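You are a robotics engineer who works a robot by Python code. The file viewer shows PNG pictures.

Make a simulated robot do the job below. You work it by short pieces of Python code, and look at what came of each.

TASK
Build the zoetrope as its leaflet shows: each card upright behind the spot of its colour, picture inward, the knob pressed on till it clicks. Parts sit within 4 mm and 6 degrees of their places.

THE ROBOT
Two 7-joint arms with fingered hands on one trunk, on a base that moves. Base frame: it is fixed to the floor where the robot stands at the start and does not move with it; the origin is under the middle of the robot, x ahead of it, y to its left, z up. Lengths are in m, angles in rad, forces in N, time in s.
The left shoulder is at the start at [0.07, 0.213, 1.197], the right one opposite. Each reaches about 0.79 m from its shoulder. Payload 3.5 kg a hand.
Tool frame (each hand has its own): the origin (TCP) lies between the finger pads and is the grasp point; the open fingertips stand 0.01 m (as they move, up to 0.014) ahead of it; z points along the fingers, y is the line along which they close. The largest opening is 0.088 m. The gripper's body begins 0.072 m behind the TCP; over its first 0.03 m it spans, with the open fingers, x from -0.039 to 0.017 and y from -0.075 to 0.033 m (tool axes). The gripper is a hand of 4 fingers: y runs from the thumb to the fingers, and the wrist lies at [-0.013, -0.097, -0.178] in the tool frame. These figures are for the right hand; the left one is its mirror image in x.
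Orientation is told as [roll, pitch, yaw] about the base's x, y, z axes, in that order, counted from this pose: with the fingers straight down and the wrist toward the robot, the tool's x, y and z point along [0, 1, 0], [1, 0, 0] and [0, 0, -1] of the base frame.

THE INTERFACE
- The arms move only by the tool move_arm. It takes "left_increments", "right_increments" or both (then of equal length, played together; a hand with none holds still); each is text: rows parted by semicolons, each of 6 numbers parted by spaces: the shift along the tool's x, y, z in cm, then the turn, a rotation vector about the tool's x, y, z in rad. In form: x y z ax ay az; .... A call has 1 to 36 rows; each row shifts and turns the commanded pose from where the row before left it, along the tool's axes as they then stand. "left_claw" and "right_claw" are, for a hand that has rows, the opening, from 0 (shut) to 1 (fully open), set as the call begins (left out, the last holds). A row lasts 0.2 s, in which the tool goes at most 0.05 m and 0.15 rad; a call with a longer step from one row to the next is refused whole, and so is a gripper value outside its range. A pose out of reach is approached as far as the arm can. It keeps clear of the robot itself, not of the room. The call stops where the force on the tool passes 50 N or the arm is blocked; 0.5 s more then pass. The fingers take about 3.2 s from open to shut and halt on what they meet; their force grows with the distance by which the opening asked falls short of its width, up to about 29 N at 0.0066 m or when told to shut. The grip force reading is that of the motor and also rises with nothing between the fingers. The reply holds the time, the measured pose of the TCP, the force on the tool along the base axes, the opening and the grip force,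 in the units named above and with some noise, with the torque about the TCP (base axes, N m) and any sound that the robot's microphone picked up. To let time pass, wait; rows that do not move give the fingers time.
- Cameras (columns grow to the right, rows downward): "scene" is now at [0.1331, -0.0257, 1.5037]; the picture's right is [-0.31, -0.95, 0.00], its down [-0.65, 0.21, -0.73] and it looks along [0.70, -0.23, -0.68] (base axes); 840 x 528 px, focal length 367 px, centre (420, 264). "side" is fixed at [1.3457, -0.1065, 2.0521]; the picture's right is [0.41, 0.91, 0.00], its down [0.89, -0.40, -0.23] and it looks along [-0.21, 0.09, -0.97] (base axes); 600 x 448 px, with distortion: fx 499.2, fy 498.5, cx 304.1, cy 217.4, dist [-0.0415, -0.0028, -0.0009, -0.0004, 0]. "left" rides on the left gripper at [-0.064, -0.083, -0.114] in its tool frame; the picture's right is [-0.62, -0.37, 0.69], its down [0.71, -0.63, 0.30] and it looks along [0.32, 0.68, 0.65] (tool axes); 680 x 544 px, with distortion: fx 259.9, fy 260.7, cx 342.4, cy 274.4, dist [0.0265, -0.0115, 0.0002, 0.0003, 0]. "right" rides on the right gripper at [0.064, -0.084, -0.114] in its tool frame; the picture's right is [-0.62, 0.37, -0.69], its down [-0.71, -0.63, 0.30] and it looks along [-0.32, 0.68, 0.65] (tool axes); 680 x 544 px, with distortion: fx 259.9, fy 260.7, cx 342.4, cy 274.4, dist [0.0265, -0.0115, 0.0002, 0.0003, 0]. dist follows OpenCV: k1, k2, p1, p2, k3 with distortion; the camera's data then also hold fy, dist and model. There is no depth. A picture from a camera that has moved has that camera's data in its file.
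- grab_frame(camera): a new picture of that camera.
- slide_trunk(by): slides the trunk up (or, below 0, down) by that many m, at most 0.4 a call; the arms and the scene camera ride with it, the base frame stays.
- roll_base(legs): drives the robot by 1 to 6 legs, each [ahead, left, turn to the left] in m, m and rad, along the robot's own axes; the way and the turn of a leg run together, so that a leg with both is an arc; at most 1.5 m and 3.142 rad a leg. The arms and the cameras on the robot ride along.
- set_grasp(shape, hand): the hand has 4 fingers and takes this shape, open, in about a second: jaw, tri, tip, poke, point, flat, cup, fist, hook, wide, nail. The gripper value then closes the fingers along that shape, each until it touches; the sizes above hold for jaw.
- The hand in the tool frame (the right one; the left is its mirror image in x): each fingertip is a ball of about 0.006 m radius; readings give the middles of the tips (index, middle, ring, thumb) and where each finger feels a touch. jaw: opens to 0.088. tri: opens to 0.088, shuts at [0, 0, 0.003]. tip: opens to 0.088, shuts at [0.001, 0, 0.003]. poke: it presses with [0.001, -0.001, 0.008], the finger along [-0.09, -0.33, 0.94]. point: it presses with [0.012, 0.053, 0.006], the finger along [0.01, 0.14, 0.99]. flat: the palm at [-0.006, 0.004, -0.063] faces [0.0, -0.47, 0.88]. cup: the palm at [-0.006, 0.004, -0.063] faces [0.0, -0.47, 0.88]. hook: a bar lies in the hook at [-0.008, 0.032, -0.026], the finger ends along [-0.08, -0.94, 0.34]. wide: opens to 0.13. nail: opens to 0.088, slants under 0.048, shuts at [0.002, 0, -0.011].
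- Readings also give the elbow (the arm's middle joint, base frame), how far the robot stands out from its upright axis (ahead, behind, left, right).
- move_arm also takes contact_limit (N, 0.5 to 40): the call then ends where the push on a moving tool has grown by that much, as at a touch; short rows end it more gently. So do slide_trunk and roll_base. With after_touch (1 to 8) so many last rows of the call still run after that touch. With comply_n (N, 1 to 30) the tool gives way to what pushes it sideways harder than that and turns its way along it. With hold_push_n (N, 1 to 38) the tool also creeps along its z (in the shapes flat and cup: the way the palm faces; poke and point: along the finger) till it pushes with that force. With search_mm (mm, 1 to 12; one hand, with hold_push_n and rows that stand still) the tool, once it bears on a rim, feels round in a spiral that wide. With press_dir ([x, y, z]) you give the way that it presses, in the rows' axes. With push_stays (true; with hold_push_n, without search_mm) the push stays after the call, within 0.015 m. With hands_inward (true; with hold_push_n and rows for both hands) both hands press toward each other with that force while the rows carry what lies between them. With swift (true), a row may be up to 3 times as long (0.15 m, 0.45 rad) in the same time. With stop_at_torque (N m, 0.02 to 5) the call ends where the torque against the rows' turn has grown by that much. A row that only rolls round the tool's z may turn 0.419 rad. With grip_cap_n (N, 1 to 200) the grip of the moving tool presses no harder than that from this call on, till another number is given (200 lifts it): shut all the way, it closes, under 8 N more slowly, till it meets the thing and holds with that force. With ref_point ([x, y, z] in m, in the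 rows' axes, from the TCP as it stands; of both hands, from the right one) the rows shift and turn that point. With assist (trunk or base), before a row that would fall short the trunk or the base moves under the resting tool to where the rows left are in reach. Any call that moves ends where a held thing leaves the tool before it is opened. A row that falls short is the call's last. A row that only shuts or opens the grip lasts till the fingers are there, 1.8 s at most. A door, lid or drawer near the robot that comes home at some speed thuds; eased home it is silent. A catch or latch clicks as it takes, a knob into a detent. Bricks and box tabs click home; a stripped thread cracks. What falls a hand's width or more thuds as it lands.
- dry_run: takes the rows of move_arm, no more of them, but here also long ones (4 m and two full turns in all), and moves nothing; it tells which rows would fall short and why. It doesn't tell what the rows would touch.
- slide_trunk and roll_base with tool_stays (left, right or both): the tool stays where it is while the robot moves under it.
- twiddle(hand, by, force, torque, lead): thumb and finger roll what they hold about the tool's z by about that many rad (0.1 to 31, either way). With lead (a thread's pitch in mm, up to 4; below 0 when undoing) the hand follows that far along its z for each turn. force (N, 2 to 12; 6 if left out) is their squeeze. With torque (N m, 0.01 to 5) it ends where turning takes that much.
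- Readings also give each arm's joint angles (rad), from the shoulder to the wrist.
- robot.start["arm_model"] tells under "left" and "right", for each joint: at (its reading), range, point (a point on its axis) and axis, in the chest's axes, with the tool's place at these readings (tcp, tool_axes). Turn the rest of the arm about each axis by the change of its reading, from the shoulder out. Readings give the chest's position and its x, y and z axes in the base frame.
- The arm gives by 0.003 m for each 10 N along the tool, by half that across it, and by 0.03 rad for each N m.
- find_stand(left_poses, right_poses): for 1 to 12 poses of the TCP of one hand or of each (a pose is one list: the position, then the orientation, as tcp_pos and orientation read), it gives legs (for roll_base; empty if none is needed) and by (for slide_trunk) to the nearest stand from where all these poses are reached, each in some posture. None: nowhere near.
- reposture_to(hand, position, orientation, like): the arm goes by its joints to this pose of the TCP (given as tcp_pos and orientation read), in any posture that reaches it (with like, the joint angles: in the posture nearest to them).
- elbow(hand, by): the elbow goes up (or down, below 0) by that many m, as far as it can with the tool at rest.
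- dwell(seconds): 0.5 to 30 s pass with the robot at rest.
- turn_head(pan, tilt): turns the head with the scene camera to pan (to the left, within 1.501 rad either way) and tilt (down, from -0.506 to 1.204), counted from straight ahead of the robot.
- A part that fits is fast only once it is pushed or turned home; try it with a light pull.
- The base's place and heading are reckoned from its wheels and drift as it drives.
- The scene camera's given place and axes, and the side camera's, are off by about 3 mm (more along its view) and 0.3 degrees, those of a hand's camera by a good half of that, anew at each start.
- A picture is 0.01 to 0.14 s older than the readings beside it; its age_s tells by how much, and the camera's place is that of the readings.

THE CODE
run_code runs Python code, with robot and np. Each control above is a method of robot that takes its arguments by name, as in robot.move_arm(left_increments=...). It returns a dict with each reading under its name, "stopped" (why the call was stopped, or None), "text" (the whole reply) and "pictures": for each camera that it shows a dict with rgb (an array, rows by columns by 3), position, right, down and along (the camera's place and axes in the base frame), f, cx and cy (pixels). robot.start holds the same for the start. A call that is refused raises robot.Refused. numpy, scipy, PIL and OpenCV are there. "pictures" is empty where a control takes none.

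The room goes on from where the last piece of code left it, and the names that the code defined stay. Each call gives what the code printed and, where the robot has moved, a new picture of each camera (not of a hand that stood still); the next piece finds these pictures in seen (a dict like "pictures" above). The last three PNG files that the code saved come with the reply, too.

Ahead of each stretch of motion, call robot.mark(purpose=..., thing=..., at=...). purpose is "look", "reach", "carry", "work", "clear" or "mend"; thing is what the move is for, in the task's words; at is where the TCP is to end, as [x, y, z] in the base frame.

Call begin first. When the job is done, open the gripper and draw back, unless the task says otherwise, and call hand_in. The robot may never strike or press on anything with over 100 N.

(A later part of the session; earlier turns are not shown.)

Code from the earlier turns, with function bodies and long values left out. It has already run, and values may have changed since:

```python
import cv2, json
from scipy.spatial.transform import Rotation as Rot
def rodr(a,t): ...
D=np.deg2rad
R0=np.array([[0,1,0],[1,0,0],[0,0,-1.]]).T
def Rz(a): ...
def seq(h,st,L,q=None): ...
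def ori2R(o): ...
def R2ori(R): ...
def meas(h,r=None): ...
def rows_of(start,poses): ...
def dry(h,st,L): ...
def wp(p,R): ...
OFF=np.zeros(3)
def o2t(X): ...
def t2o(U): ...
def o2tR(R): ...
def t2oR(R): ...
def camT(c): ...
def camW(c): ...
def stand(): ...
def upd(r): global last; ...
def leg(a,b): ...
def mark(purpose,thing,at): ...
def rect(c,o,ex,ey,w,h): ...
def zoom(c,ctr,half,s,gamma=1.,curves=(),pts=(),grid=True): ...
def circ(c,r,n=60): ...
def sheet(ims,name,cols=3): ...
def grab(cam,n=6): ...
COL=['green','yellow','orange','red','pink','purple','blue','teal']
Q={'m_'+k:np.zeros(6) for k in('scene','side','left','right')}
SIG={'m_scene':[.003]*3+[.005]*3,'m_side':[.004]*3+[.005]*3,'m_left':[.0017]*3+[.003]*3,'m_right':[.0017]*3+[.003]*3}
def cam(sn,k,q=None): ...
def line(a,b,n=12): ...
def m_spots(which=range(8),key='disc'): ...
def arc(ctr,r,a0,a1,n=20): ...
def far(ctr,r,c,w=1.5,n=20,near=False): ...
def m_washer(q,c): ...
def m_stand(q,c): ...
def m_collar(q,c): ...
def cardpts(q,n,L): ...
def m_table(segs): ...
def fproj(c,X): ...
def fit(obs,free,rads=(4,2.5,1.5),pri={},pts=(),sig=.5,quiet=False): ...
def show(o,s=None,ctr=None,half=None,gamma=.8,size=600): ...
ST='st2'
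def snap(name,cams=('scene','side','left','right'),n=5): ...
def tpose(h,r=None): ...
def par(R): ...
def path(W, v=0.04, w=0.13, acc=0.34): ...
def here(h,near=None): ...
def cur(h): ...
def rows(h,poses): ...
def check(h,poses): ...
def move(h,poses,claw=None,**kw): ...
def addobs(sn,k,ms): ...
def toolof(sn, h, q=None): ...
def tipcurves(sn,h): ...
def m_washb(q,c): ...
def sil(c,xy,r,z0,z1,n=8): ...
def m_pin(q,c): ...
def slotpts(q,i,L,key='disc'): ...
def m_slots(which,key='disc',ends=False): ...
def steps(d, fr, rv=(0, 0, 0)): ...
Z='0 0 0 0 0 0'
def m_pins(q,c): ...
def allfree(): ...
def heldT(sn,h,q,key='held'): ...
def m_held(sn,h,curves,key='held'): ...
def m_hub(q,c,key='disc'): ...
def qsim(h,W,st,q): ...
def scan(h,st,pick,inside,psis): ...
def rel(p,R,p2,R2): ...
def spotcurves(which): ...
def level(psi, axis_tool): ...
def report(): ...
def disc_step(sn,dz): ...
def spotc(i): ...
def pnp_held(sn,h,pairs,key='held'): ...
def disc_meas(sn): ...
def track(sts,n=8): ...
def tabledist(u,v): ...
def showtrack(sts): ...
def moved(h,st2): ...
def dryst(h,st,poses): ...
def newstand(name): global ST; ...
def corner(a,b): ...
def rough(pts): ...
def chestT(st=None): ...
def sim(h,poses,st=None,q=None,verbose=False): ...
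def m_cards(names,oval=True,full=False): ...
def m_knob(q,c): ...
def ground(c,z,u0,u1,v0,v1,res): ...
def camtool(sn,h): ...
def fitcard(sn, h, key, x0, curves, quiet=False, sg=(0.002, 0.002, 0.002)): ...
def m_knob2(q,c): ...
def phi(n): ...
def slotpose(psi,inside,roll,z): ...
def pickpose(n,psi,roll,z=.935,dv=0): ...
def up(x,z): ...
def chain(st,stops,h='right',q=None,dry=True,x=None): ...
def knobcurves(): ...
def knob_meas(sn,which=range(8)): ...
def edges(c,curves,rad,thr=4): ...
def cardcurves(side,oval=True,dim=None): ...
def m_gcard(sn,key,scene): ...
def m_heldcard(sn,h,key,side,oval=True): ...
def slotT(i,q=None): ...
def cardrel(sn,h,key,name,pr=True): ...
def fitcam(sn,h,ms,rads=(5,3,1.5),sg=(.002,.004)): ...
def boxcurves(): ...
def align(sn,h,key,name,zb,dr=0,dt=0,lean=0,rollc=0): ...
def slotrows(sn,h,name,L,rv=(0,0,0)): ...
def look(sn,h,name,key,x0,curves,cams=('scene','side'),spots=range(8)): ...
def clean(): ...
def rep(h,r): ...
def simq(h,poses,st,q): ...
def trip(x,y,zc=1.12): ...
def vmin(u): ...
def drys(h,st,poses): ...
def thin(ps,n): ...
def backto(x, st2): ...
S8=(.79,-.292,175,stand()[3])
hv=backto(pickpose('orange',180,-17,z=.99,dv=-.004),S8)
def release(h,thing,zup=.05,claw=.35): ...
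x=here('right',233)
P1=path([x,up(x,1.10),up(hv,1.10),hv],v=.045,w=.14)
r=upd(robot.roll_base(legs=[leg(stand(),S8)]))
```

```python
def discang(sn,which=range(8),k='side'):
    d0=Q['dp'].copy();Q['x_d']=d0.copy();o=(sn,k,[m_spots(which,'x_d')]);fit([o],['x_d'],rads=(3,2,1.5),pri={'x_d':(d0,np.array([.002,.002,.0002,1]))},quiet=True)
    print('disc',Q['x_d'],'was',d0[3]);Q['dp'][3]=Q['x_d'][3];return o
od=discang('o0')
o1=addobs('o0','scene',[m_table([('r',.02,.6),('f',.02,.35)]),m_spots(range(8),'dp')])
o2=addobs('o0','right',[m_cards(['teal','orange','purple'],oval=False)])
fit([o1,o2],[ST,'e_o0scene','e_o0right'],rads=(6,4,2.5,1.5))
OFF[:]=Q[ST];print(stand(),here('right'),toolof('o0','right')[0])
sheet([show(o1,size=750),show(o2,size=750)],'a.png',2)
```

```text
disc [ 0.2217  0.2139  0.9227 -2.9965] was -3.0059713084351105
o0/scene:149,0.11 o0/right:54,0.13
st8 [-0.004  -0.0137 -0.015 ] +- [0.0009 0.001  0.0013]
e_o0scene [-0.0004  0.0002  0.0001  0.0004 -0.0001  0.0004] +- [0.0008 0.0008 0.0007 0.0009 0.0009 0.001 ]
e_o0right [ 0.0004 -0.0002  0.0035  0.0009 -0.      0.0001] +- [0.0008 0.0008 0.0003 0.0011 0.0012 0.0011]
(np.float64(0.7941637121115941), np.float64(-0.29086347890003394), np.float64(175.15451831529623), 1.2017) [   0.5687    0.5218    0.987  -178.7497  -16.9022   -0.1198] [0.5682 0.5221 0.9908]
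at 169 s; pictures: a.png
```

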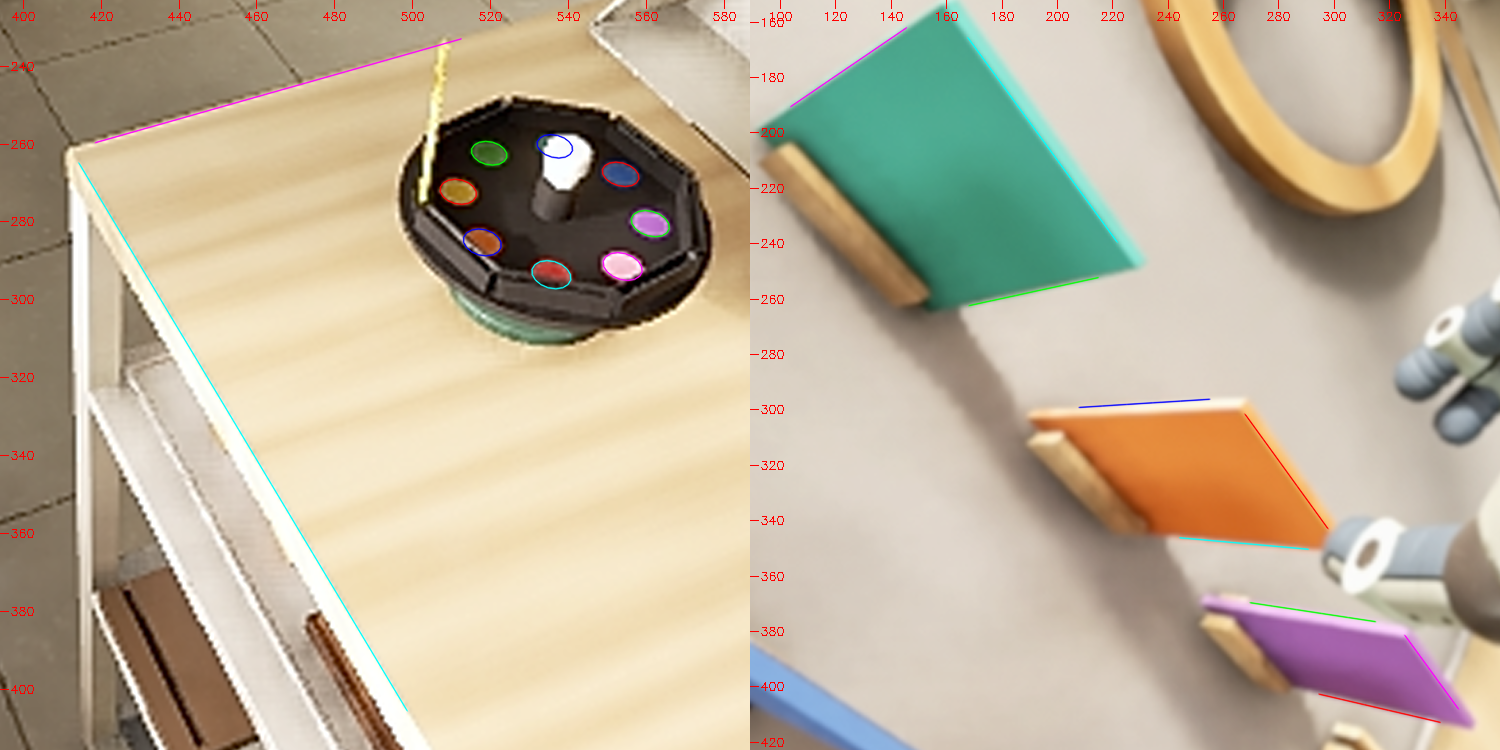

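```python
o2=fitcam('o0','right',[m_cards(['teal','orange','purple'],oval=False,full=True)],rads=(2,1.5),sg=(.003,.003))
print(toolof('o0','right')[0],par(toolof('o0','right')[1]))
def pickT(name,psi,roll,pitch=-6,depth=.0225,dv=0):
    c=Q['c_'+name];R=Rz(D(psi+1.05))@R0@rodr([0,1.,0],D(roll))@rodr([1.,0,0],D(pitch))
    return np.array([c[0],c[1]+dv,.9514-depth])-R@[0,-.002,.002],R
def traycard(sn,h,name):
    pt,Rt=toolof(sn,h);c=Q['c_'+name];s=np.sign(Rt[0,1]);Rk=Rz(D(1.05))@np.c_[[0,s,0],[s,0,0],[0,0,-1.]]
    return np.r_[Rt.T@([c[0],c[1],.9514]-pt),Rot.from_matrix(Rt.T@Rk).as_rotvec()]
p2,R2=pickT('orange',180,-17,dv=-.002);d,rv=rel(*toolof('o0','right'),p2,R2);print(d,rv)
rw=steps(d,[1.5,3,3,2,1],rv);print(robot.dry_run(right_increments=rw)['text'].split('\n')[0])
sim('right',path([here('right',180),np.r_[p2,181,-17,-6]]))
```

```text
o0/right:70,0.12
e_o0right [ 0.0005 -0.0006  0.0037  0.0028 -0.0002  0.0002] +- [0.0004 0.0004 0.0003 0.0017 0.0025 0.0011]
[0.5682 0.5219 0.9911] [-178.7297  -16.9596   -0.1892]
[ 0.0156 -0.0005  0.0581] [-0.1003 -0.0009  0.0036]
every row is in reach
rows 4 err 0.0002 margin 0.31 wd 0.575 leaflet [0.592 0.546 0.492 0.416 0.416] q [ 2.65  1.54 -0.66  0.54 -0.52 -0.81 -1.37] elbow [0.749 0.223 1.183]
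at 169 s; pictures: scene, side
```

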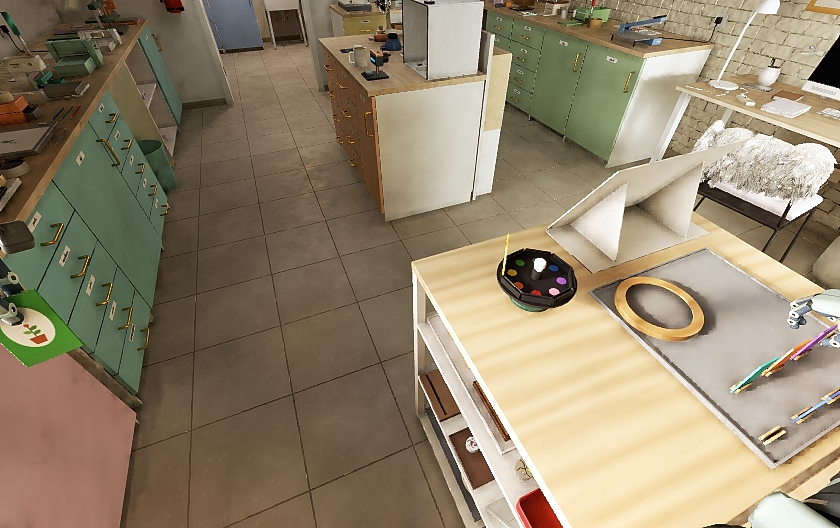

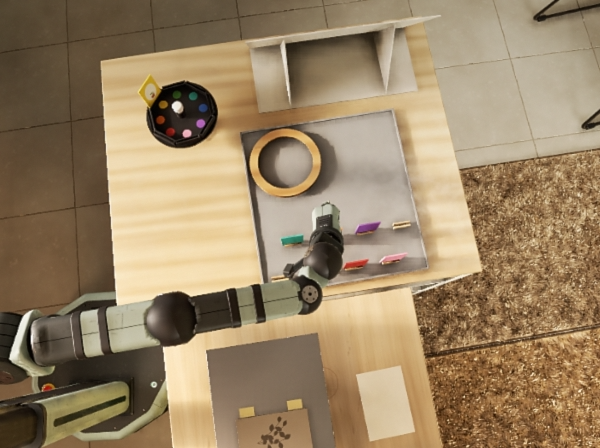

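```python
mark('reach','orange card',p2);r=move('right',rw)
snap('o1',('scene','right'))
o2=fitcam('o1','right',[m_cards(['teal','orange','purple'],oval=False,full=True)],rads=(5,3,1.5),sg=(.003,.003))
print(np.round(rel(*toolof('o1','right'),p2,R2)[0]*1e3,1),rel(*toolof('o1','right'),p2,R2)[1],traycard('o1','right','orange'))
sheet([show(o2,size=800)],'a.png')
```

```text
t 171.5 stop None at [   0.5684    0.5266    0.9265 -179.0994  -16.7668   -5.6856] F [0.7412 0.7146 0.    ] mean None gap 0.0311 grip 0.2 
  q [2.67, 1.553, -0.62, 0.534, -0.452, -0.84, -1.44] touch None heard None
o1/right:79,0.18
e_o1right [-0.0006 -0.0001 -0.0001  0.0015 -0.0009  0.0011] +- [0.0003 0.0002 0.0002 0.001  0.0025 0.0011]
[-0.3 -0.4 -5.7] [-0.006  -0.0034 -0.0004] [-0.0087 -0.0003 -0.0246  0.098   0.293   0.0144]
at 172 s; pictures: scene, right, side, a.png
```

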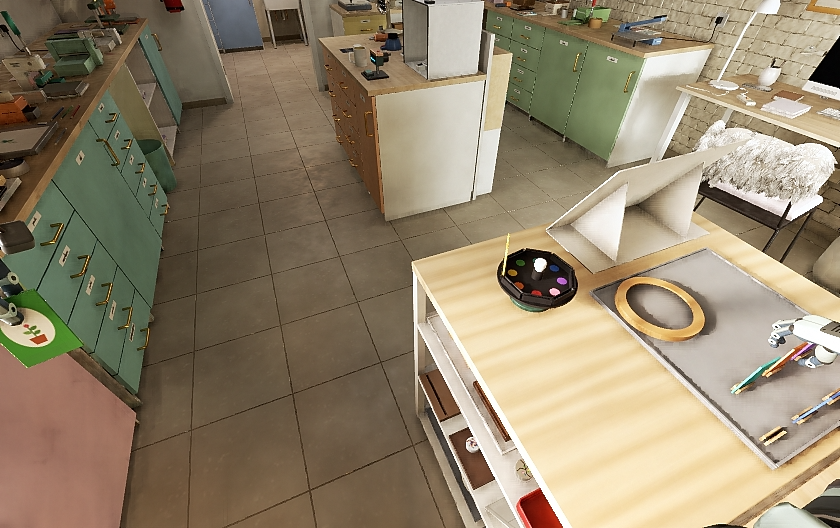

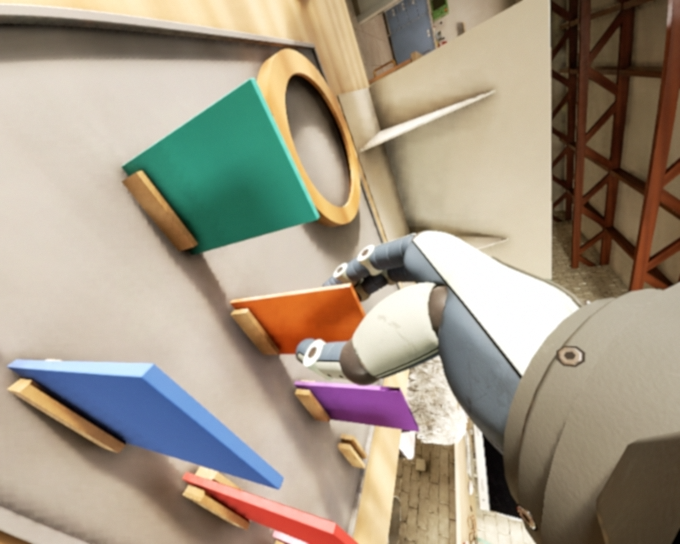

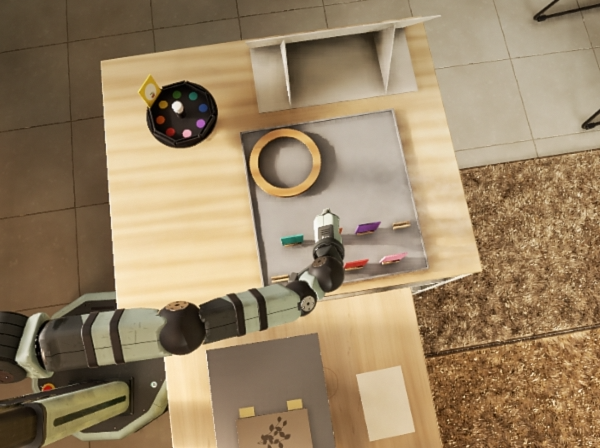

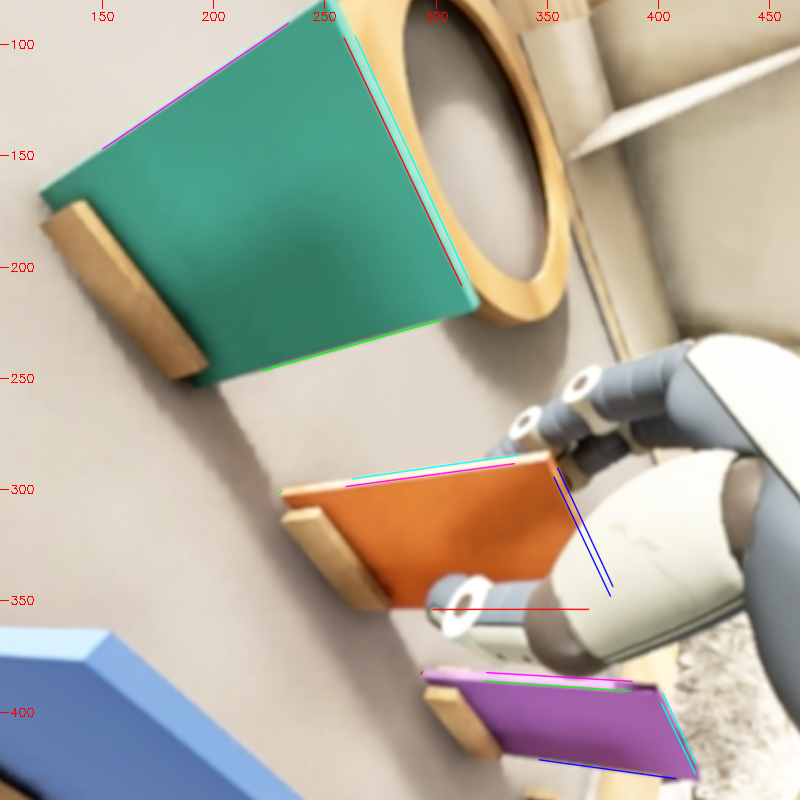

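```python
X0=traycard('o1','right','orange')
r=move('right',Z,claw=0)
print(r['right_fingertips'])
def placeT(name,x0,inside,zb):
    ps,Rs=slotT(COL.index(name));s=1 if inside else -1;Rg=np.c_[s*Rs[:,1],s*Rs[:,0],[0,0,-1.]];pg=ps+[0,0,zb+Q['x_dim'][2]]
    R2=Rg@cv2.Rodrigues(np.array(x0[3:],float))[0].T;return pg-R2@x0[:3],R2
def six(p,R,near):
    a=par(R);a[0]=near+(a[0]-near+180)%360-180;return np.r_[p,a]
def cardlow(PS,x0):
    CW,CT,CH=Q['x_dim'][:3];Rk=cv2.Rodrigues(np.array(x0[3:],float))[0]
    for p,R in PS:
        C=(np.array([[-CW,0,CH],[CW,0,CH]])@Rk.T+x0[:3])@R.T+p;print(np.round(p,3),np.round(par(R)),np.round(C[0],3),np.round(C[1],3))
x=here('right',180);tgt=six(*placeT('orange',X0,False,.028),98);print(tgt)
PS=[(cur('right')[0]+[0,0,dz],cur('right')[1]) for dz in(.006,.02)]+path([up(x,x[2]+.02),up(x,1.03),up(x,1.09),up(tgt,1.13),up(tgt,1.08),tgt],v=.045,w=.14)
check('right',PS);cardlow(PS,X0)
```

```text
t 173.8 stop None at [   0.5686    0.5266    0.9269 -179.0994  -16.7668   -5.6856] F [-0.1099 -0.7536  0.2   ] mean [-0.0559  0.1714  0.05  ] gap 0.0001 grip 29.1 
  q [2.67, 1.553, -0.62, 0.532, -0.454, -0.841, -1.438] touch [[0.0076, 0.0004, 0.0026], [-0.008, -0.0002, 0.0021], None, [-0.0004, -0.0027, 0.0016]] heard None
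[[0.0079, 0.0031, 0.0044], [-0.0085, 0.0043, 0.0021], [-0.0207, -0.0063, -0.0504], [-0.0009, -0.0056, 0.0017]]
[  0.2308   0.142    1.0129  98.3077 -16.8031  -5.658 ]
rows 21 err 0.0824 margin 0.04 wd 0.540 leaflet [0.482 0.35  0.283 0.16  0.16 ] q [ 1.65  0.13 -1.05  0.08 -1.34 -1.31  2.38] elbow [0.458 0.015 1.212]
right hand would fall short: row 7 (row 7: joint 4 at its end (1 is at the shoulder); short by 0.019 m and 0.052 rad; another posture of the arm reaches the last pose; with assist the robot looks for a place from which the rows are in reach)
[0.569 0.527 0.933] [-179.  -17.   -6.] [0.571 0.554 0.871] [0.572 0.502 0.871]
[0.569 0.527 0.947] [-179.  -17.   -6.] [0.571 0.554 0.885] [0.572 0.502 0.885]
[0.569 0.527 0.961] [-179.  -17.   -6.] [0.571 0.554 0.899] [0.572 0.502 0.899]
[0.569 0.527 0.991] [-179.  -17.   -6.] [0.571 0.554 0.928] [0.572 0.502 0.929]
[0.569 0.527 1.034] [-179.  -17.   -6.] [0.571 0.554 0.971] [0.572 0.502 0.971]
[0.562 0.519 1.072] [179. -17.  -6.] [0.565 0.546 1.01 ] [0.564 0.494 1.01 ]
[0.535 0.488 1.085] [173. -17.  -6.] [0.541 0.515 1.023] [0.534 0.463 1.023]
[0.507 0.456 1.093] [166. -17.  -6.] [0.516 0.482 1.03 ] [0.504 0.432 1.03 ]
[0.479 0.424 1.098] [159. -17.  -6.] [0.491 0.449 1.036] [0.473 0.401 1.036]
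[0.451 0.392 1.103] [152. -17.  -6.] [0.466 0.415 1.041] [0.442 0.369 1.041]
[0.423 0.36  1.107] [145. -17.  -6.] [0.44  0.381 1.045] [0.411 0.339 1.045]
[0.394 0.328 1.111] [138. -17.  -6.] [0.414 0.346 1.048] [0.38  0.308 1.048]
[0.366 0.296 1.114] [131. -17.  -6.] [0.388 0.312 1.052] [0.349 0.278 1.052]
[0.338 0.264 1.116] [124. -17.  -6.] [0.362 0.277 1.054] [0.319 0.248 1.054]
[0.309 0.232 1.118] [118. -17.  -6.] [0.335 0.242 1.056] [0.289 0.218 1.056]
[0.281 0.199 1.119] [111. -17.  -6.] [0.307 0.206 1.057] [0.259 0.188 1.057]
[0.253 0.167 1.117] [104. -17.  -6.] [0.28  0.171 1.055] [0.23  0.159 1.055]
[0.231 0.142 1.1  ] [ 98. -17.  -6.] [0.258 0.143 1.037] [0.207 0.136 1.037]
[0.231 0.142 1.057] [ 98. -17.  -6.] [0.258 0.143 0.994] [0.207 0.136 0.994]
[0.231 0.142 1.027] [ 98. -17.  -6.] [0.258 0.143 0.965] [0.207 0.136 0.965]
[0.231 0.142 1.013] [ 98. -17.  -6.] [0.258 0.143 0.951] [0.207 0.136 0.951]
at 174 s; pictures: scene, right, side
```

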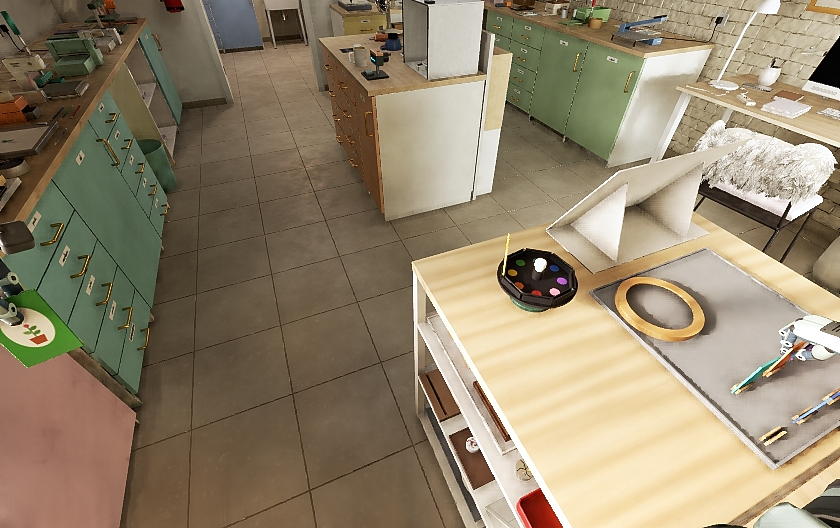

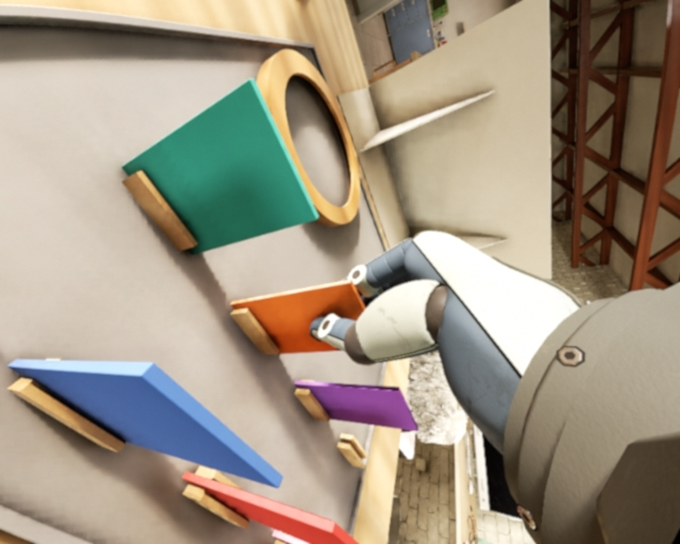

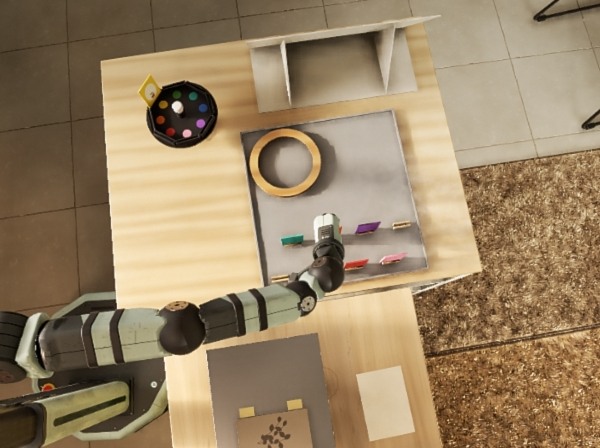

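```python
W=[up(x,x[2]+.02),[.5686,.5266,.98,181,-21,-5],[.55,.51,1.05,176,-26,-2],[.40,.30,1.09,135,-18,-4],np.r_[tgt[:2],1.085,tgt[3],-13,tgt[5]],tgt]
PS=[(cur('right')[0]+[0,0,dz],cur('right')[1]) for dz in(.006,.02)]+path(W,v=.045,w=.14)
check('right',PS);cardlow(PS,X0);_=sim('right',PS,verbose=True)
```

```text
rows 18 err 0.0002 margin 0.09 wd 0.539 leaflet [0.553 0.419 0.351 0.225 0.225] q [ 1.9  -0.27 -0.74  1.05  0.02 -1.    1.16] elbow [ 0.456 -0.109  1.276]
every row is in reach
[0.569 0.527 0.933] [-179.  -17.   -6.] [0.571 0.554 0.871] [0.572 0.502 0.871]
[0.569 0.527 0.947] [-179.  -17.   -6.] [0.571 0.554 0.885] [0.572 0.502 0.885]
[0.568 0.526 0.962] [-179.  -19.   -5.] [0.571 0.555 0.901] [0.572 0.504 0.899]
[0.564 0.523 0.992] [180. -22.  -4.] [0.569 0.555 0.932] [0.568 0.504 0.928]
[0.551 0.509 1.031] [176. -24.  -3.] [0.559 0.543 0.973] [0.555 0.492 0.966]
[0.527 0.477 1.05 ] [170. -24.  -3.] [0.54  0.51  0.992] [0.53  0.46  0.986]
[0.502 0.442 1.062] [163. -23.  -3.] [0.518 0.473 1.003] [0.502 0.424 0.997]
[0.476 0.407 1.07 ] [156. -22.  -3.] [0.495 0.434 1.01 ] [0.473 0.387 1.006]
[0.45  0.371 1.076] [149. -21.  -3.] [0.471 0.395 1.016] [0.444 0.351 1.012]
[0.423 0.336 1.081] [142. -19.  -4.] [0.445 0.357 1.02 ] [0.413 0.316 1.018]
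[0.394 0.302 1.085] [135. -18.  -4.] [0.418 0.319 1.023] [0.381 0.283 1.022]
[0.364 0.269 1.087] [128. -17.  -4.] [0.388 0.283 1.025] [0.347 0.252 1.025]
[0.333 0.238 1.088] [120. -16.  -5.] [0.358 0.248 1.025] [0.313 0.222 1.026]
[0.301 0.207 1.086] [113. -15.  -5.] [0.325 0.214 1.024] [0.278 0.193 1.025]
[0.269 0.177 1.078] [107. -15.  -5.] [0.293 0.181 1.015] [0.244 0.167 1.017]
[0.241 0.152 1.055] [101. -15.  -6.] [0.266 0.154 0.992] [0.216 0.144 0.994]
[0.232 0.143 1.028] [ 99. -16.  -6.] [0.258 0.144 0.965] [0.207 0.136 0.966]
[0.231 0.142 1.013] [ 98. -17.  -6.] [0.258 0.143 0.951] [0.207 0.136 0.951]
[ 2.68  1.54 -0.61  0.54 -0.42 -0.85 -1.46] [0.599 0.542 0.505 0.434 0.434] [0.569 0.527 0.933]
[ 2.66  1.52 -0.66  0.51 -0.53 -0.85 -1.34] [0.598 0.547 0.504 0.428 0.428] [0.569 0.527 0.947]
[ 2.62  1.47 -0.81  0.51 -0.75 -0.74 -1.13] [0.597 0.555 0.503 0.421 0.421] [0.568 0.526 0.962]
[ 2.54  1.32 -1.14  0.6  -1.   -0.43 -0.85] [0.588 0.557 0.497 0.407 0.407] [0.564 0.523 0.992]
[ 2.46  1.02 -1.36  0.93 -1.06 -0.13 -0.76] [0.565 0.534 0.479 0.384 0.384] [0.551 0.509 1.031]
[ 2.42  0.77 -1.37  1.26 -0.97 -0.   -0.71] [0.553 0.503 0.45  0.356 0.356] [0.527 0.477 1.05 ]
[ 2.39  0.56 -1.33  1.49 -0.87  0.07 -0.6 ] [0.554 0.474 0.421 0.329 0.329] [0.502 0.442 1.062]
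[ 2.37  0.38 -1.27  1.65 -0.75  0.1  -0.44] [0.564 0.451 0.397 0.302 0.302] [0.476 0.407 1.07 ]
[ 2.35  0.22 -1.21  1.75 -0.62  0.1  -0.24] [0.58  0.434 0.378 0.276 0.276] [0.45  0.371 1.076]
[ 2.32  0.06 -1.13  1.81 -0.5   0.05 -0.01] [0.599 0.423 0.364 0.255 0.255] [0.423 0.336 1.081]
[ 2.3  -0.07 -1.06  1.82 -0.39 -0.04  0.22] [0.619 0.419 0.355 0.239 0.239] [0.394 0.302 1.085]
[ 2.28 -0.18 -0.99  1.78 -0.29 -0.17  0.45] [0.636 0.42  0.351 0.228 0.228] [0.364 0.269 1.087]
[ 2.25 -0.26 -0.92  1.69 -0.22 -0.34  0.65] [0.647 0.424 0.353 0.225 0.225] [0.333 0.238 1.088]
[ 2.2  -0.3  -0.86  1.56 -0.16 -0.53  0.83] [0.649 0.429 0.36  0.229 0.229] [0.301 0.207 1.086]
[ 2.14 -0.31 -0.8   1.39 -0.09 -0.73  0.99] [0.64  0.434 0.37  0.242 0.242] [0.269 0.177 1.078]
[ 2.03 -0.29 -0.76  1.18 -0.02 -0.92  1.1 ] [0.62  0.435 0.38  0.261 0.261] [0.241 0.152 1.055]
[ 1.94 -0.28 -0.75  1.08  0.01 -0.99  1.15] [0.604 0.431 0.381 0.271 0.271] [0.232 0.143 1.028]
[ 1.9  -0.27 -0.74  1.05  0.02 -1.    1.16] [0.597 0.428 0.379 0.275 0.275] [0.231 0.142 1.013]
rows 18 err 0.0002 margin 0.09 wd 0.539 leaflet [0.553 0.419 0.351 0.225 0.225] q [ 1.9  -0.27 -0.74  1.05  0.02 -1.    1.16] elbow [ 0.456 -0.109  1.276]
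at 174 s; pictures: scene, side
```

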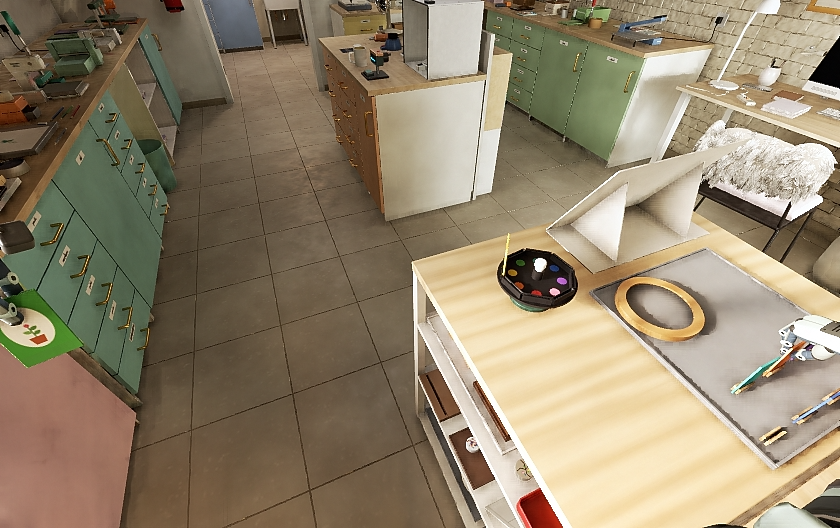

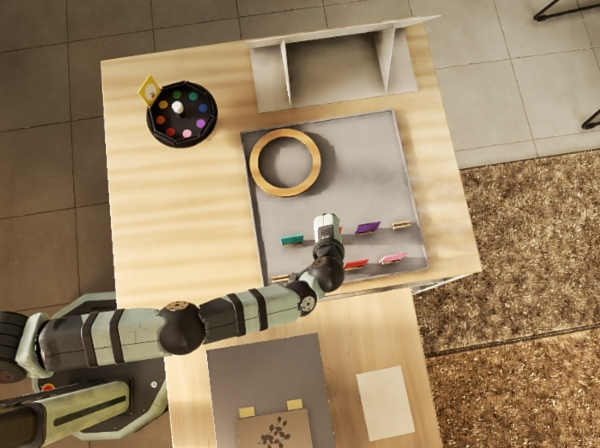

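```python
t2=tgt+[.002,0,0,0,0,0]
W=[up(x,x[2]+.02),[.5686,.5266,.98,181,-21,-5],[.55,.51,1.05,176,-26,-2],[.40,.30,1.10,135,-18,-4],np.r_[t2[0]+.004,t2[1],1.10,t2[3],-15,t2[5]],up(t2,1.04),t2]
PS=[(cur('right')[0]+[0,0,dz],cur('right')[1]) for dz in(.006,.02)]+path(W,v=.045,w=.14,acc=.26)
check('right',PS)
mark('carry','orange card',tgt[:3]-[0,0,.029]);r=move('right',PS)
oc,o=look('o2','right','orange','x_o',X0,cardcurves(1,False),spots=[0,5,6,7])
sheet([show(('o2','right',oc[2]+[m_slots([1,2,3],'dp',True)]),gamma=.5,size=750),show(o,size=750)],'a.png',2)
```

```text
rows 20 err 0.0002 margin 0.09 wd 0.537 leaflet [0.557 0.424 0.356 0.225 0.225] q [ 1.91 -0.27 -0.73  1.06  0.04 -0.99  1.14] elbow [ 0.457 -0.11   1.278]
every row is in reach
t 179.0 stop None at [  0.2353   0.1389   1.0144  98.3162 -16.5804  -6.2183] F [-0.3156  0.0195 -0.5   ] mean None gap 0.0001 grip 29.5 
  q [1.944, -0.279, -0.67, 1.122, 0.131, -0.949, 1.079] touch [[0.0064, -0.0007, 0.0034], [-0.0081, 0.0004, 0.0021], None, [-0.0004, -0.003, 0.0024]] heard None
o2/right:28,0.41
e_o2right [-0.0017  0.0002 -0.0003 -0.0002  0.0012  0.0018] +- [0.0011 0.0016 0.0013 0.0034 0.0036 0.0035]
o2/right:76,0.16
x_o [-0.0082  0.0025 -0.0253  0.1391  0.2852 -0.0499] +- [0.0004 0.0007 0.0007 0.0053 0.0037 0.0039]
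radial,tang,z(mm): cornerA [ 2.29 25.58 29.5 ] cornerB [  5.54 -25.91  29.19] mid [ 3.92 -0.17 29.35] top [  0.09  -0.94 117.36]
at 179 s; pictures: scene, right, side, a.png
```

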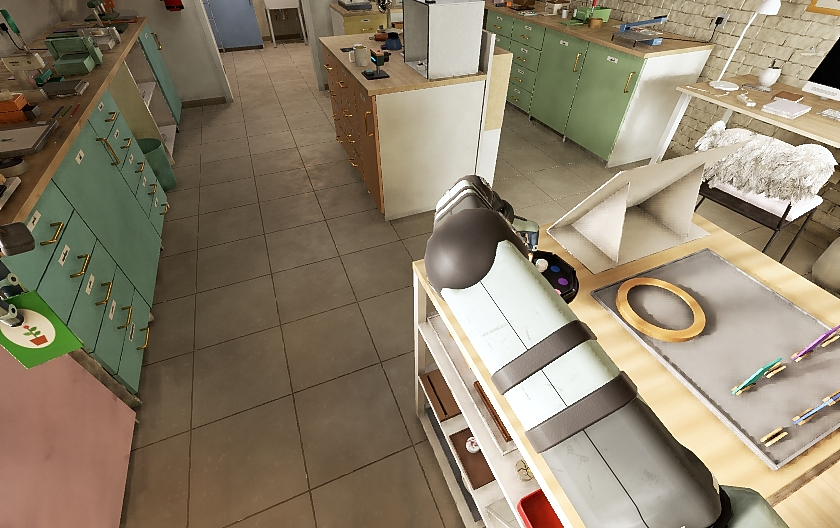

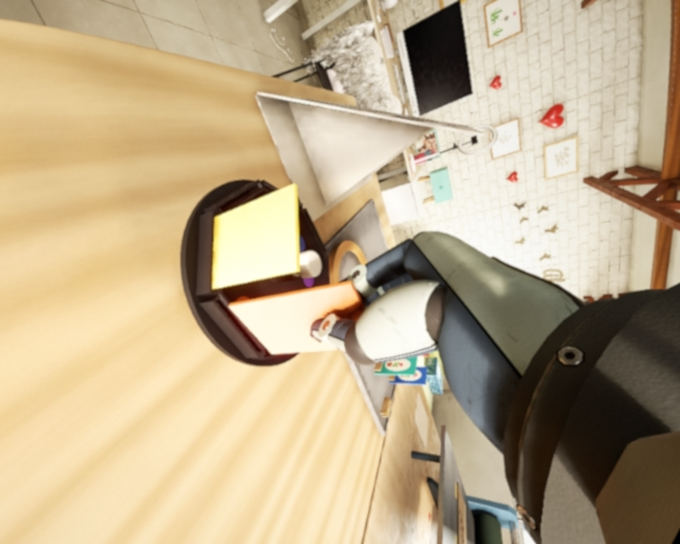

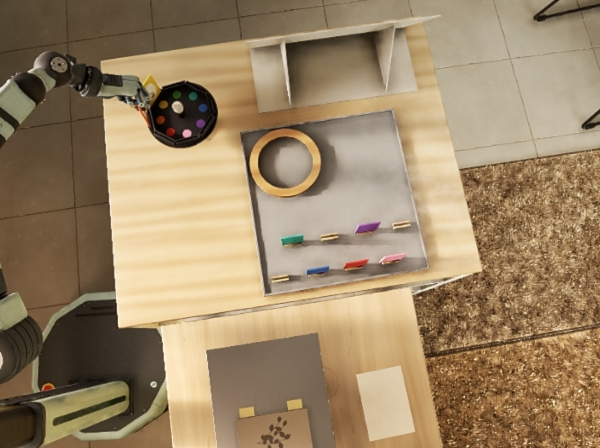

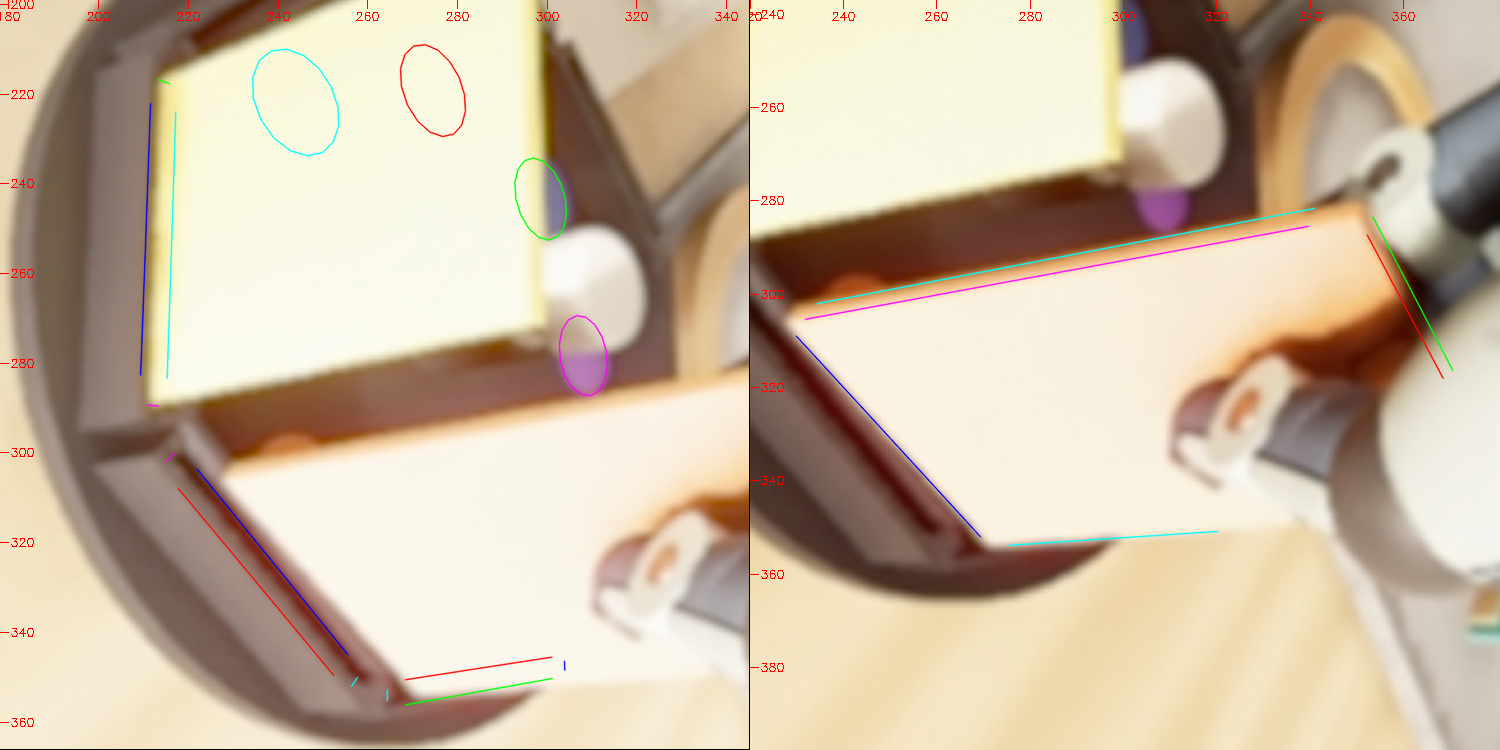

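```python
def lift(c,g=.45,gain=2.2):
    c=dict(c);c['rgb']=np.clip(255*(c['rgb']/255.*gain)**g,0,255);return c
oc9=fitcam('y9','right',[m_spots(range(8),'dp')])
sheet([zoom(lift(cam('o2','right'),.8,4),(232,325),48,800/96),zoom(lift(cam('y5','right'),.8,3),(165,330),80,800/160),zoom(lift(cam('y9','right'),.8,3),(170,380),135,800/270),zoom(lift(cam('o2','side'),.7,1.2),(160,110),35,800/70)],'a.png',2)
```

```text
y9/right:104,0.07
e_y9right [ 0.0003 -0.0015 -0.0004 -0.0008  0.0023  0.0007] +- [0.0006 0.0007 0.0003 0.0028 0.0027 0.0008]
at 179 s; pictures: a.png
```

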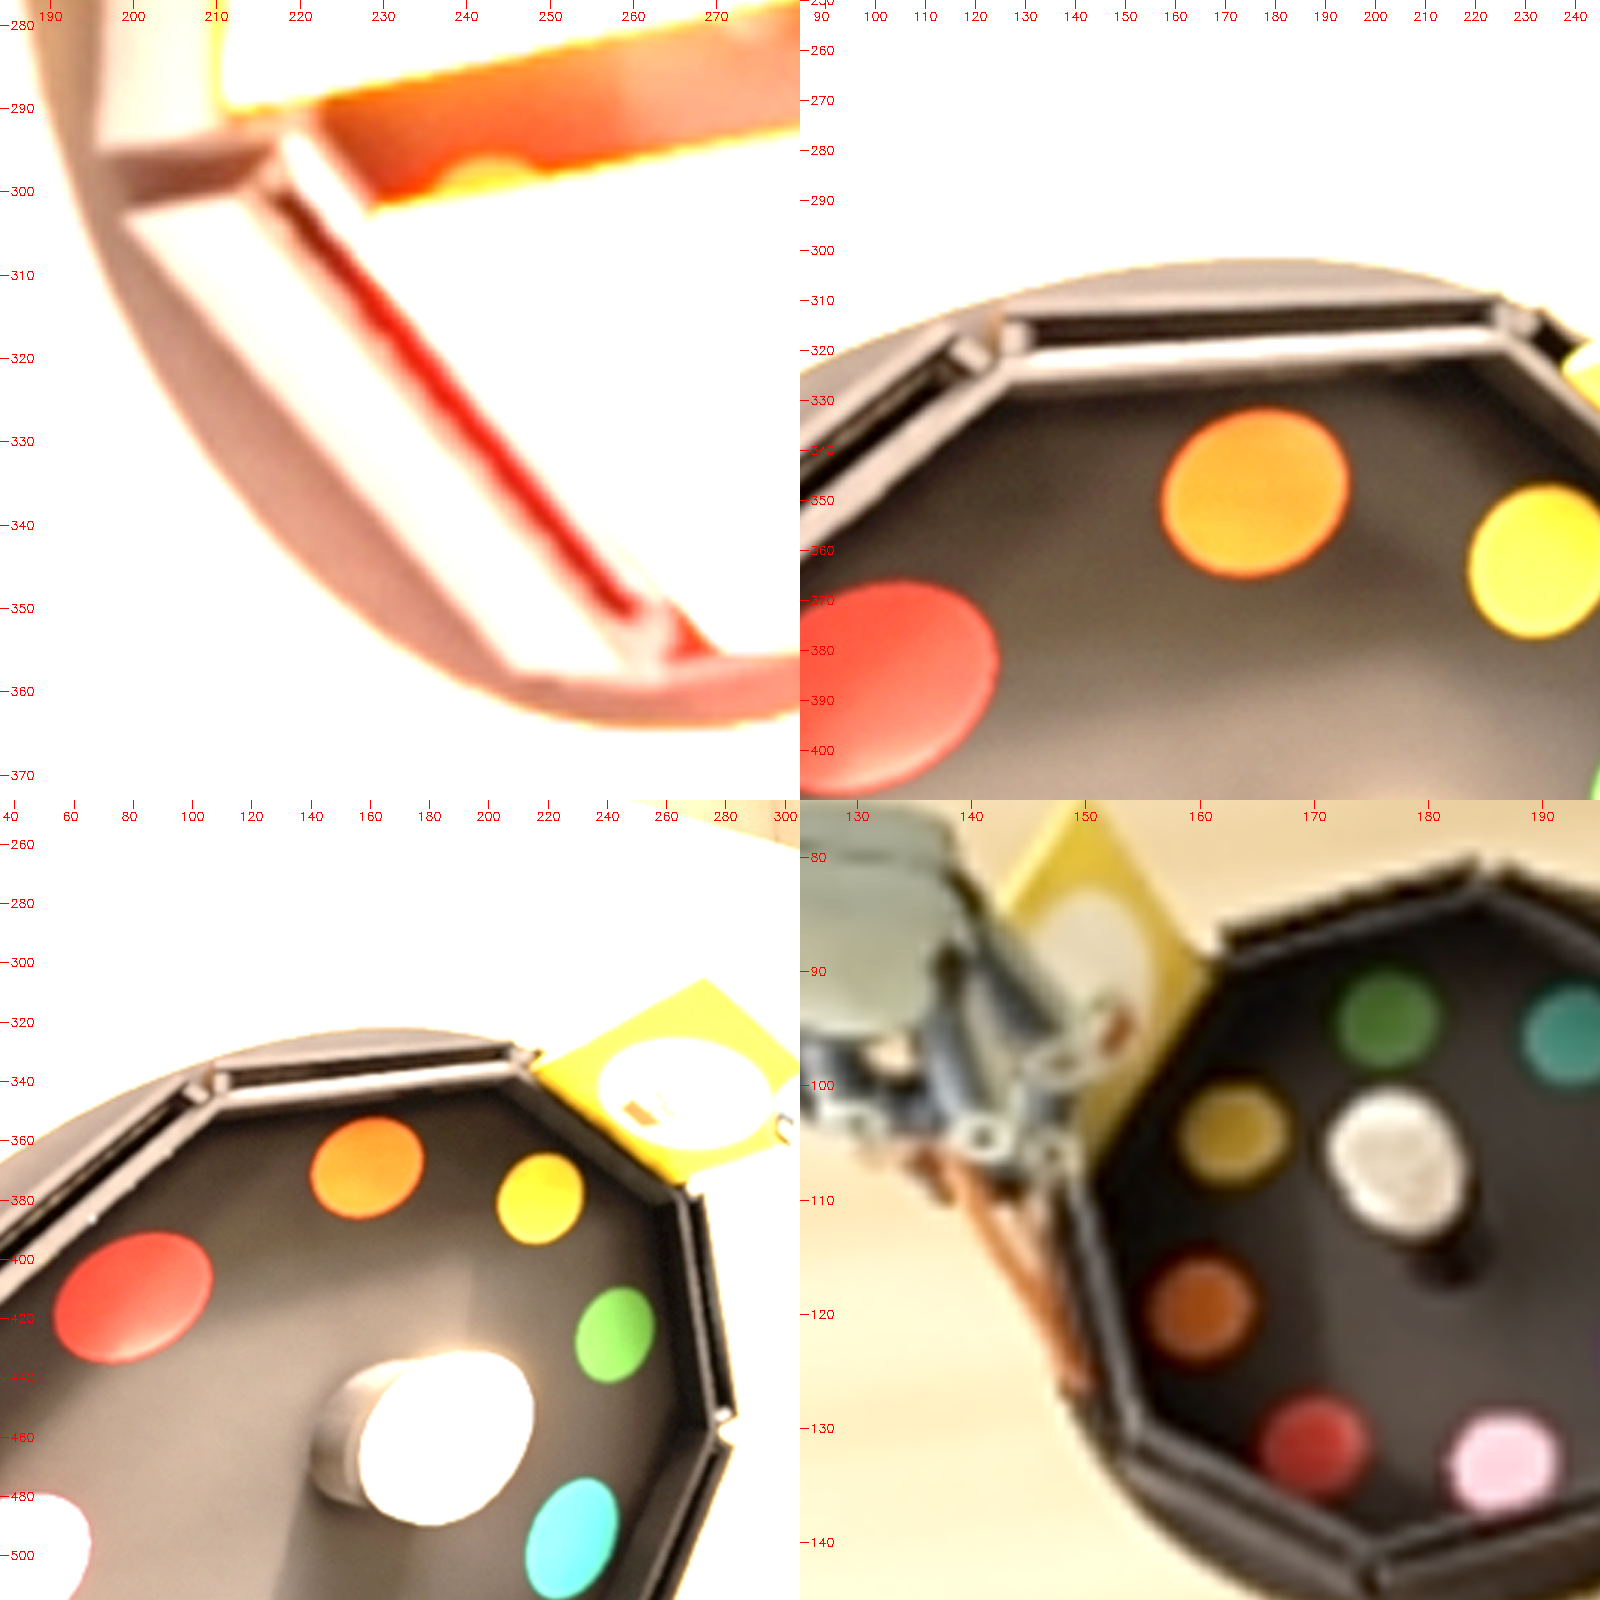

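```python
Q['wall']=np.array([.0045,.0295,-.0007,-.006])   # outer face, its half length, floor z, underside z
PLACED=['yellow']
for n in COL: Q['s_'+n]=np.array([0,0,-.001,0,0,0.])   # foot radial, tang, z; lean, roll, yaw
SP={'s_'+n:(np.array([0,0,-.001,0,0,0.]),np.array([.0005,.0005,.001,.05,.003,.012])) for n in COL}
def standT(n,q):
    ps,Rs=slotT(COL.index(n),q);s=q['s_'+n];R=np.c_[Rs[:,1],Rs[:,0],[0,0,-1.]]@cv2.Rodrigues(s[3:].astype(float))[0]
    return ps+Rs@s[:3]-R@[0,0,q['x_dim'][2]],R
def boxedges(T,c,z1=None,oval=True,picside=-1):
    # edges of a card that this camera can see; T(q)->(p,R)
    p,R=T(Q);CW,CT,CH,o0,o1,o2=Q['x_dim'];cl=R.T@(c['position']-p);t=CT*np.sign(cl[1]);L=[];zb=CH-.004 if z1 is None else z1
    pxm=c['f']/np.linalg.norm(cl);dirn=cl/np.linalg.norm(cl)
    for s in(1,-1):
        if s*cl[0]>CW:
            L.append(line([s*CW,-t,.005],[s*CW,-t,zb],14))
            if 2*CT*pxm*abs(cl[0]-s*CW)/np.hypot(cl[0]-s*CW,cl[1])>2.2: L.append(line([s*CW,t,.005],[s*CW,t,zb],14))
        else: L.append(line([s*CW,t,.005],[s*CW,t,zb],14))
    L.append(line([-CW*.88,-t,0],[CW*.88,-t,0],14))
    if 2*CT*pxm*abs(cl[2])/np.hypot(cl[2],cl[1])>2.2: L.append(line([-CW*.88,t,0],[CW*.88,t,0],14))
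    if z1 is None: L.append(line([-CW*.88,t,CH],[CW*.88,t,CH],22))
    if oval and t*picside>0 and abs(dirn[1])>.15:
        a=np.linspace(0,2*np.pi,36);L.append(np.c_[o0*np.sin(a),0*a+t,o2+o1*np.cos(a)])
    def f(q,c):
        p,R=T(q);return [C@R.T+p for C in L]
    return f
def m_rim(c):
    d=Q['dp'];a0=np.arctan2(*(c['position']-d[:3])[1::-1]);dist=np.hypot(*(c['position']-d[:3])[:2]);t=np.arccos(min(1,Q['discr'][0]/dist))
    def f(q,c):
        d=q['dp'];o=[];r=q['discr'][0]
        for a,z in((np.linspace(a0+t+.1,a0+2*np.pi-t-.1,90),q['wall'][2]),)+(((np.linspace(a0-t+.1,a0+t-.1,44),q['wall'][3]),) if t>.3 else()):
            o.append(np.c_[d[0]+r*np.cos(a),d[1]+r*np.sin(a),0*a+d[2]+z])
        return o
    return f
def m_wall(which):
    def f(q,c):
        w,l,z,_=q['wall'];o=[]
        for i in which:
            o+=[slotpts(q,i,line([w,-.025,z],[w,.025,z],12),'dp')]+[slotpts(q,i,line([w,s*l,.002],[w,s*l,.009],5),'dp') for s in(1,-1)]
        return o
    return f
HANDPOLY={'right':np.array([[330,282],[350,260],[412,232],[440,226],[680,280],[680,544],[500,544],[495,450],[436,356],[372,372],[345,362],[338,350],[316,346],[307,332],[316,316],[330,311],[354,318],[362,304],[352,300],[345,282]])}
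HANDPOLY['left']=HANDPOLY['right']*[-1,1]+[685,0]
def quads(sn,held):
    CW,CT,CH=Q['x_dim'][:3];o=[]
    for n in PLACED: p,R=standT(n,Q);o.append((n,p+R[:,2]*CH/2,R,[CW,CT,CH/2]))
    if held: p,R=heldT(sn,*held[:1],Q,held[1]);o.append(('held',p+R[:,2]*CH/2,R,[CW,CT,CH/2]))
    for i in range(8): ps,Rs=slotT(i);o.append(('w%d'%i,ps+[0,0,.0052],Rs,[.0043,.0293,.006]))
    o.append(('knob',np.r_[Q['dp'][:2],.946],np.eye(3),[.011,.011,.022]))
    return o
def vis(m,sn,k,held=None,skip=(),mg=.0018):
    c=cam(sn,k);cv=m(Q,c);keep=[];B=[b for b in quads(sn,held) if not any(b[0].startswith(s) for s in skip)]
    for j,C in enumerate(cv):
        uv=fproj(c,C);Y=(C-c['position']);ok=(Y@c['along']>.45*np.linalg.norm(Y,axis=1))
        for n,p,R,hs in B:
            o=R.T@(c['position']-p);d=Y@R;hs=np.array(hs)+(mg if n[0]!='w' else 0);t1=(-hs-o)/d;t2=(hs-o)/d;tn=np.minimum(t1,t2).max(1);tf=np.maximum(t1,t2).min(1)
            ok&=~((tn<tf)&(tn<1-.002/np.linalg.norm(d,axis=1))&(tf>0))
        if k in HANDPOLY: ok&=np.array([cv2.pointPolygonTest(HANDPOLY[k].astype(np.float32),(float(a),float(b)),False)<0 for a,b in uv])
        i=0
        while i<len(ok):
            e=i
            while e<len(ok) and ok[e]: e+=1
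            if e-i>=3: keep.append((j,i,e))
            i=e+1
    def f(q,c):
        cv=m(q,c);return [cv[j][a:b] for j,a,b in keep]
    return f
def discmodels(sn,k,held=None,cards=True,walls=True):
    c=cam(sn,k);ms=[vis(m_spots(range(8),'dp'),sn,k,held),vis(m_rim(c),sn,k,held)]
    if k in HANDPOLY:
        near=[i for i in range(8) if (c['position']-slotT(i)[0])@slotT(i)[1][:,0]>.03]
        ms.append(vis(m_slots([i for i in range(8) if COL[i] not in PLACED],'dp',True),sn,k,held,skip=('w',)))
        if walls: ms.append(vis(m_wall(near),sn,k,held))
    if cards:
        for n in PLACED: ms.append(vis(boxedges(lambda q,n=n:standT(n,q),c,z1=.068),sn,k,held,skip=(n,)))
    return ms
Q['dp'][3]=-2.9965
oA=addobs('y9','right',discmodels('y9','right'));oB=('o0','side',discmodels('o0','side'));oC=addobs('o0','scene',discmodels('o0','scene',cards=False));oD=addobs('o2','right',discmodels('o2','right',('right','x_o')))
for e in('e_y9right','e_o2right'): SIG[e]=[.002]*3+[.003]*3
fit([oA,oB,oC,oD],['e_y9right','e_o2right','e_o0scene','wall','discr','s_yellow'],rads=(4,2.5,1.5),pri={'s_yellow':SP['s_yellow'],'wall':(Q['wall'].copy(),.002)})
cardrel('o2','right','x_o','orange')
sheet([show(o,gamma=.5,size=800) for o in(oA,oB,oC,oD)],'a.png',2)
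```

```text
y9/right:275,0.16 o0/side:312,0.18 o0/scene:179,0.10 o2/right:228,0.20
e_y9right [ 0.0005 -0.002  -0.0008  0.0014  0.0035  0.0002] +- [0.0004 0.0004 0.0002 0.0019 0.002  0.0007]
e_o2right [-0.0023  0.001   0.0006 -0.0074  0.0004 -0.0007] +- [0.0004 0.0004 0.0004 0.0021 0.0018 0.0012]
e_o0scene [-0.0002  0.0001  0.0003  0.0001  0.0003  0.0002] +- [0.0007 0.0007 0.0007 0.0009 0.0009 0.0009]
wall [ 0.0041  0.0296 -0.0003 -0.0066] +- [0.0001 0.0001 0.0003 0.0002]
discr [0.0877] +- [0.0001]
s_yellow [ 0.0001 -0.0005 -0.0013  0.0145  0.0014 -0.0109] +- [0.0002 0.0002 0.0002 0.003  0.0023 0.0044]
radial,tang,z(mm): cornerA [ 2.74 25.3  29.68] cornerB [  5.86 -26.2   29.4 ] mid [ 4.3  -0.45 29.54] top [ -0.17  -1.19 117.53]
at 179 s; pictures: a.png
```

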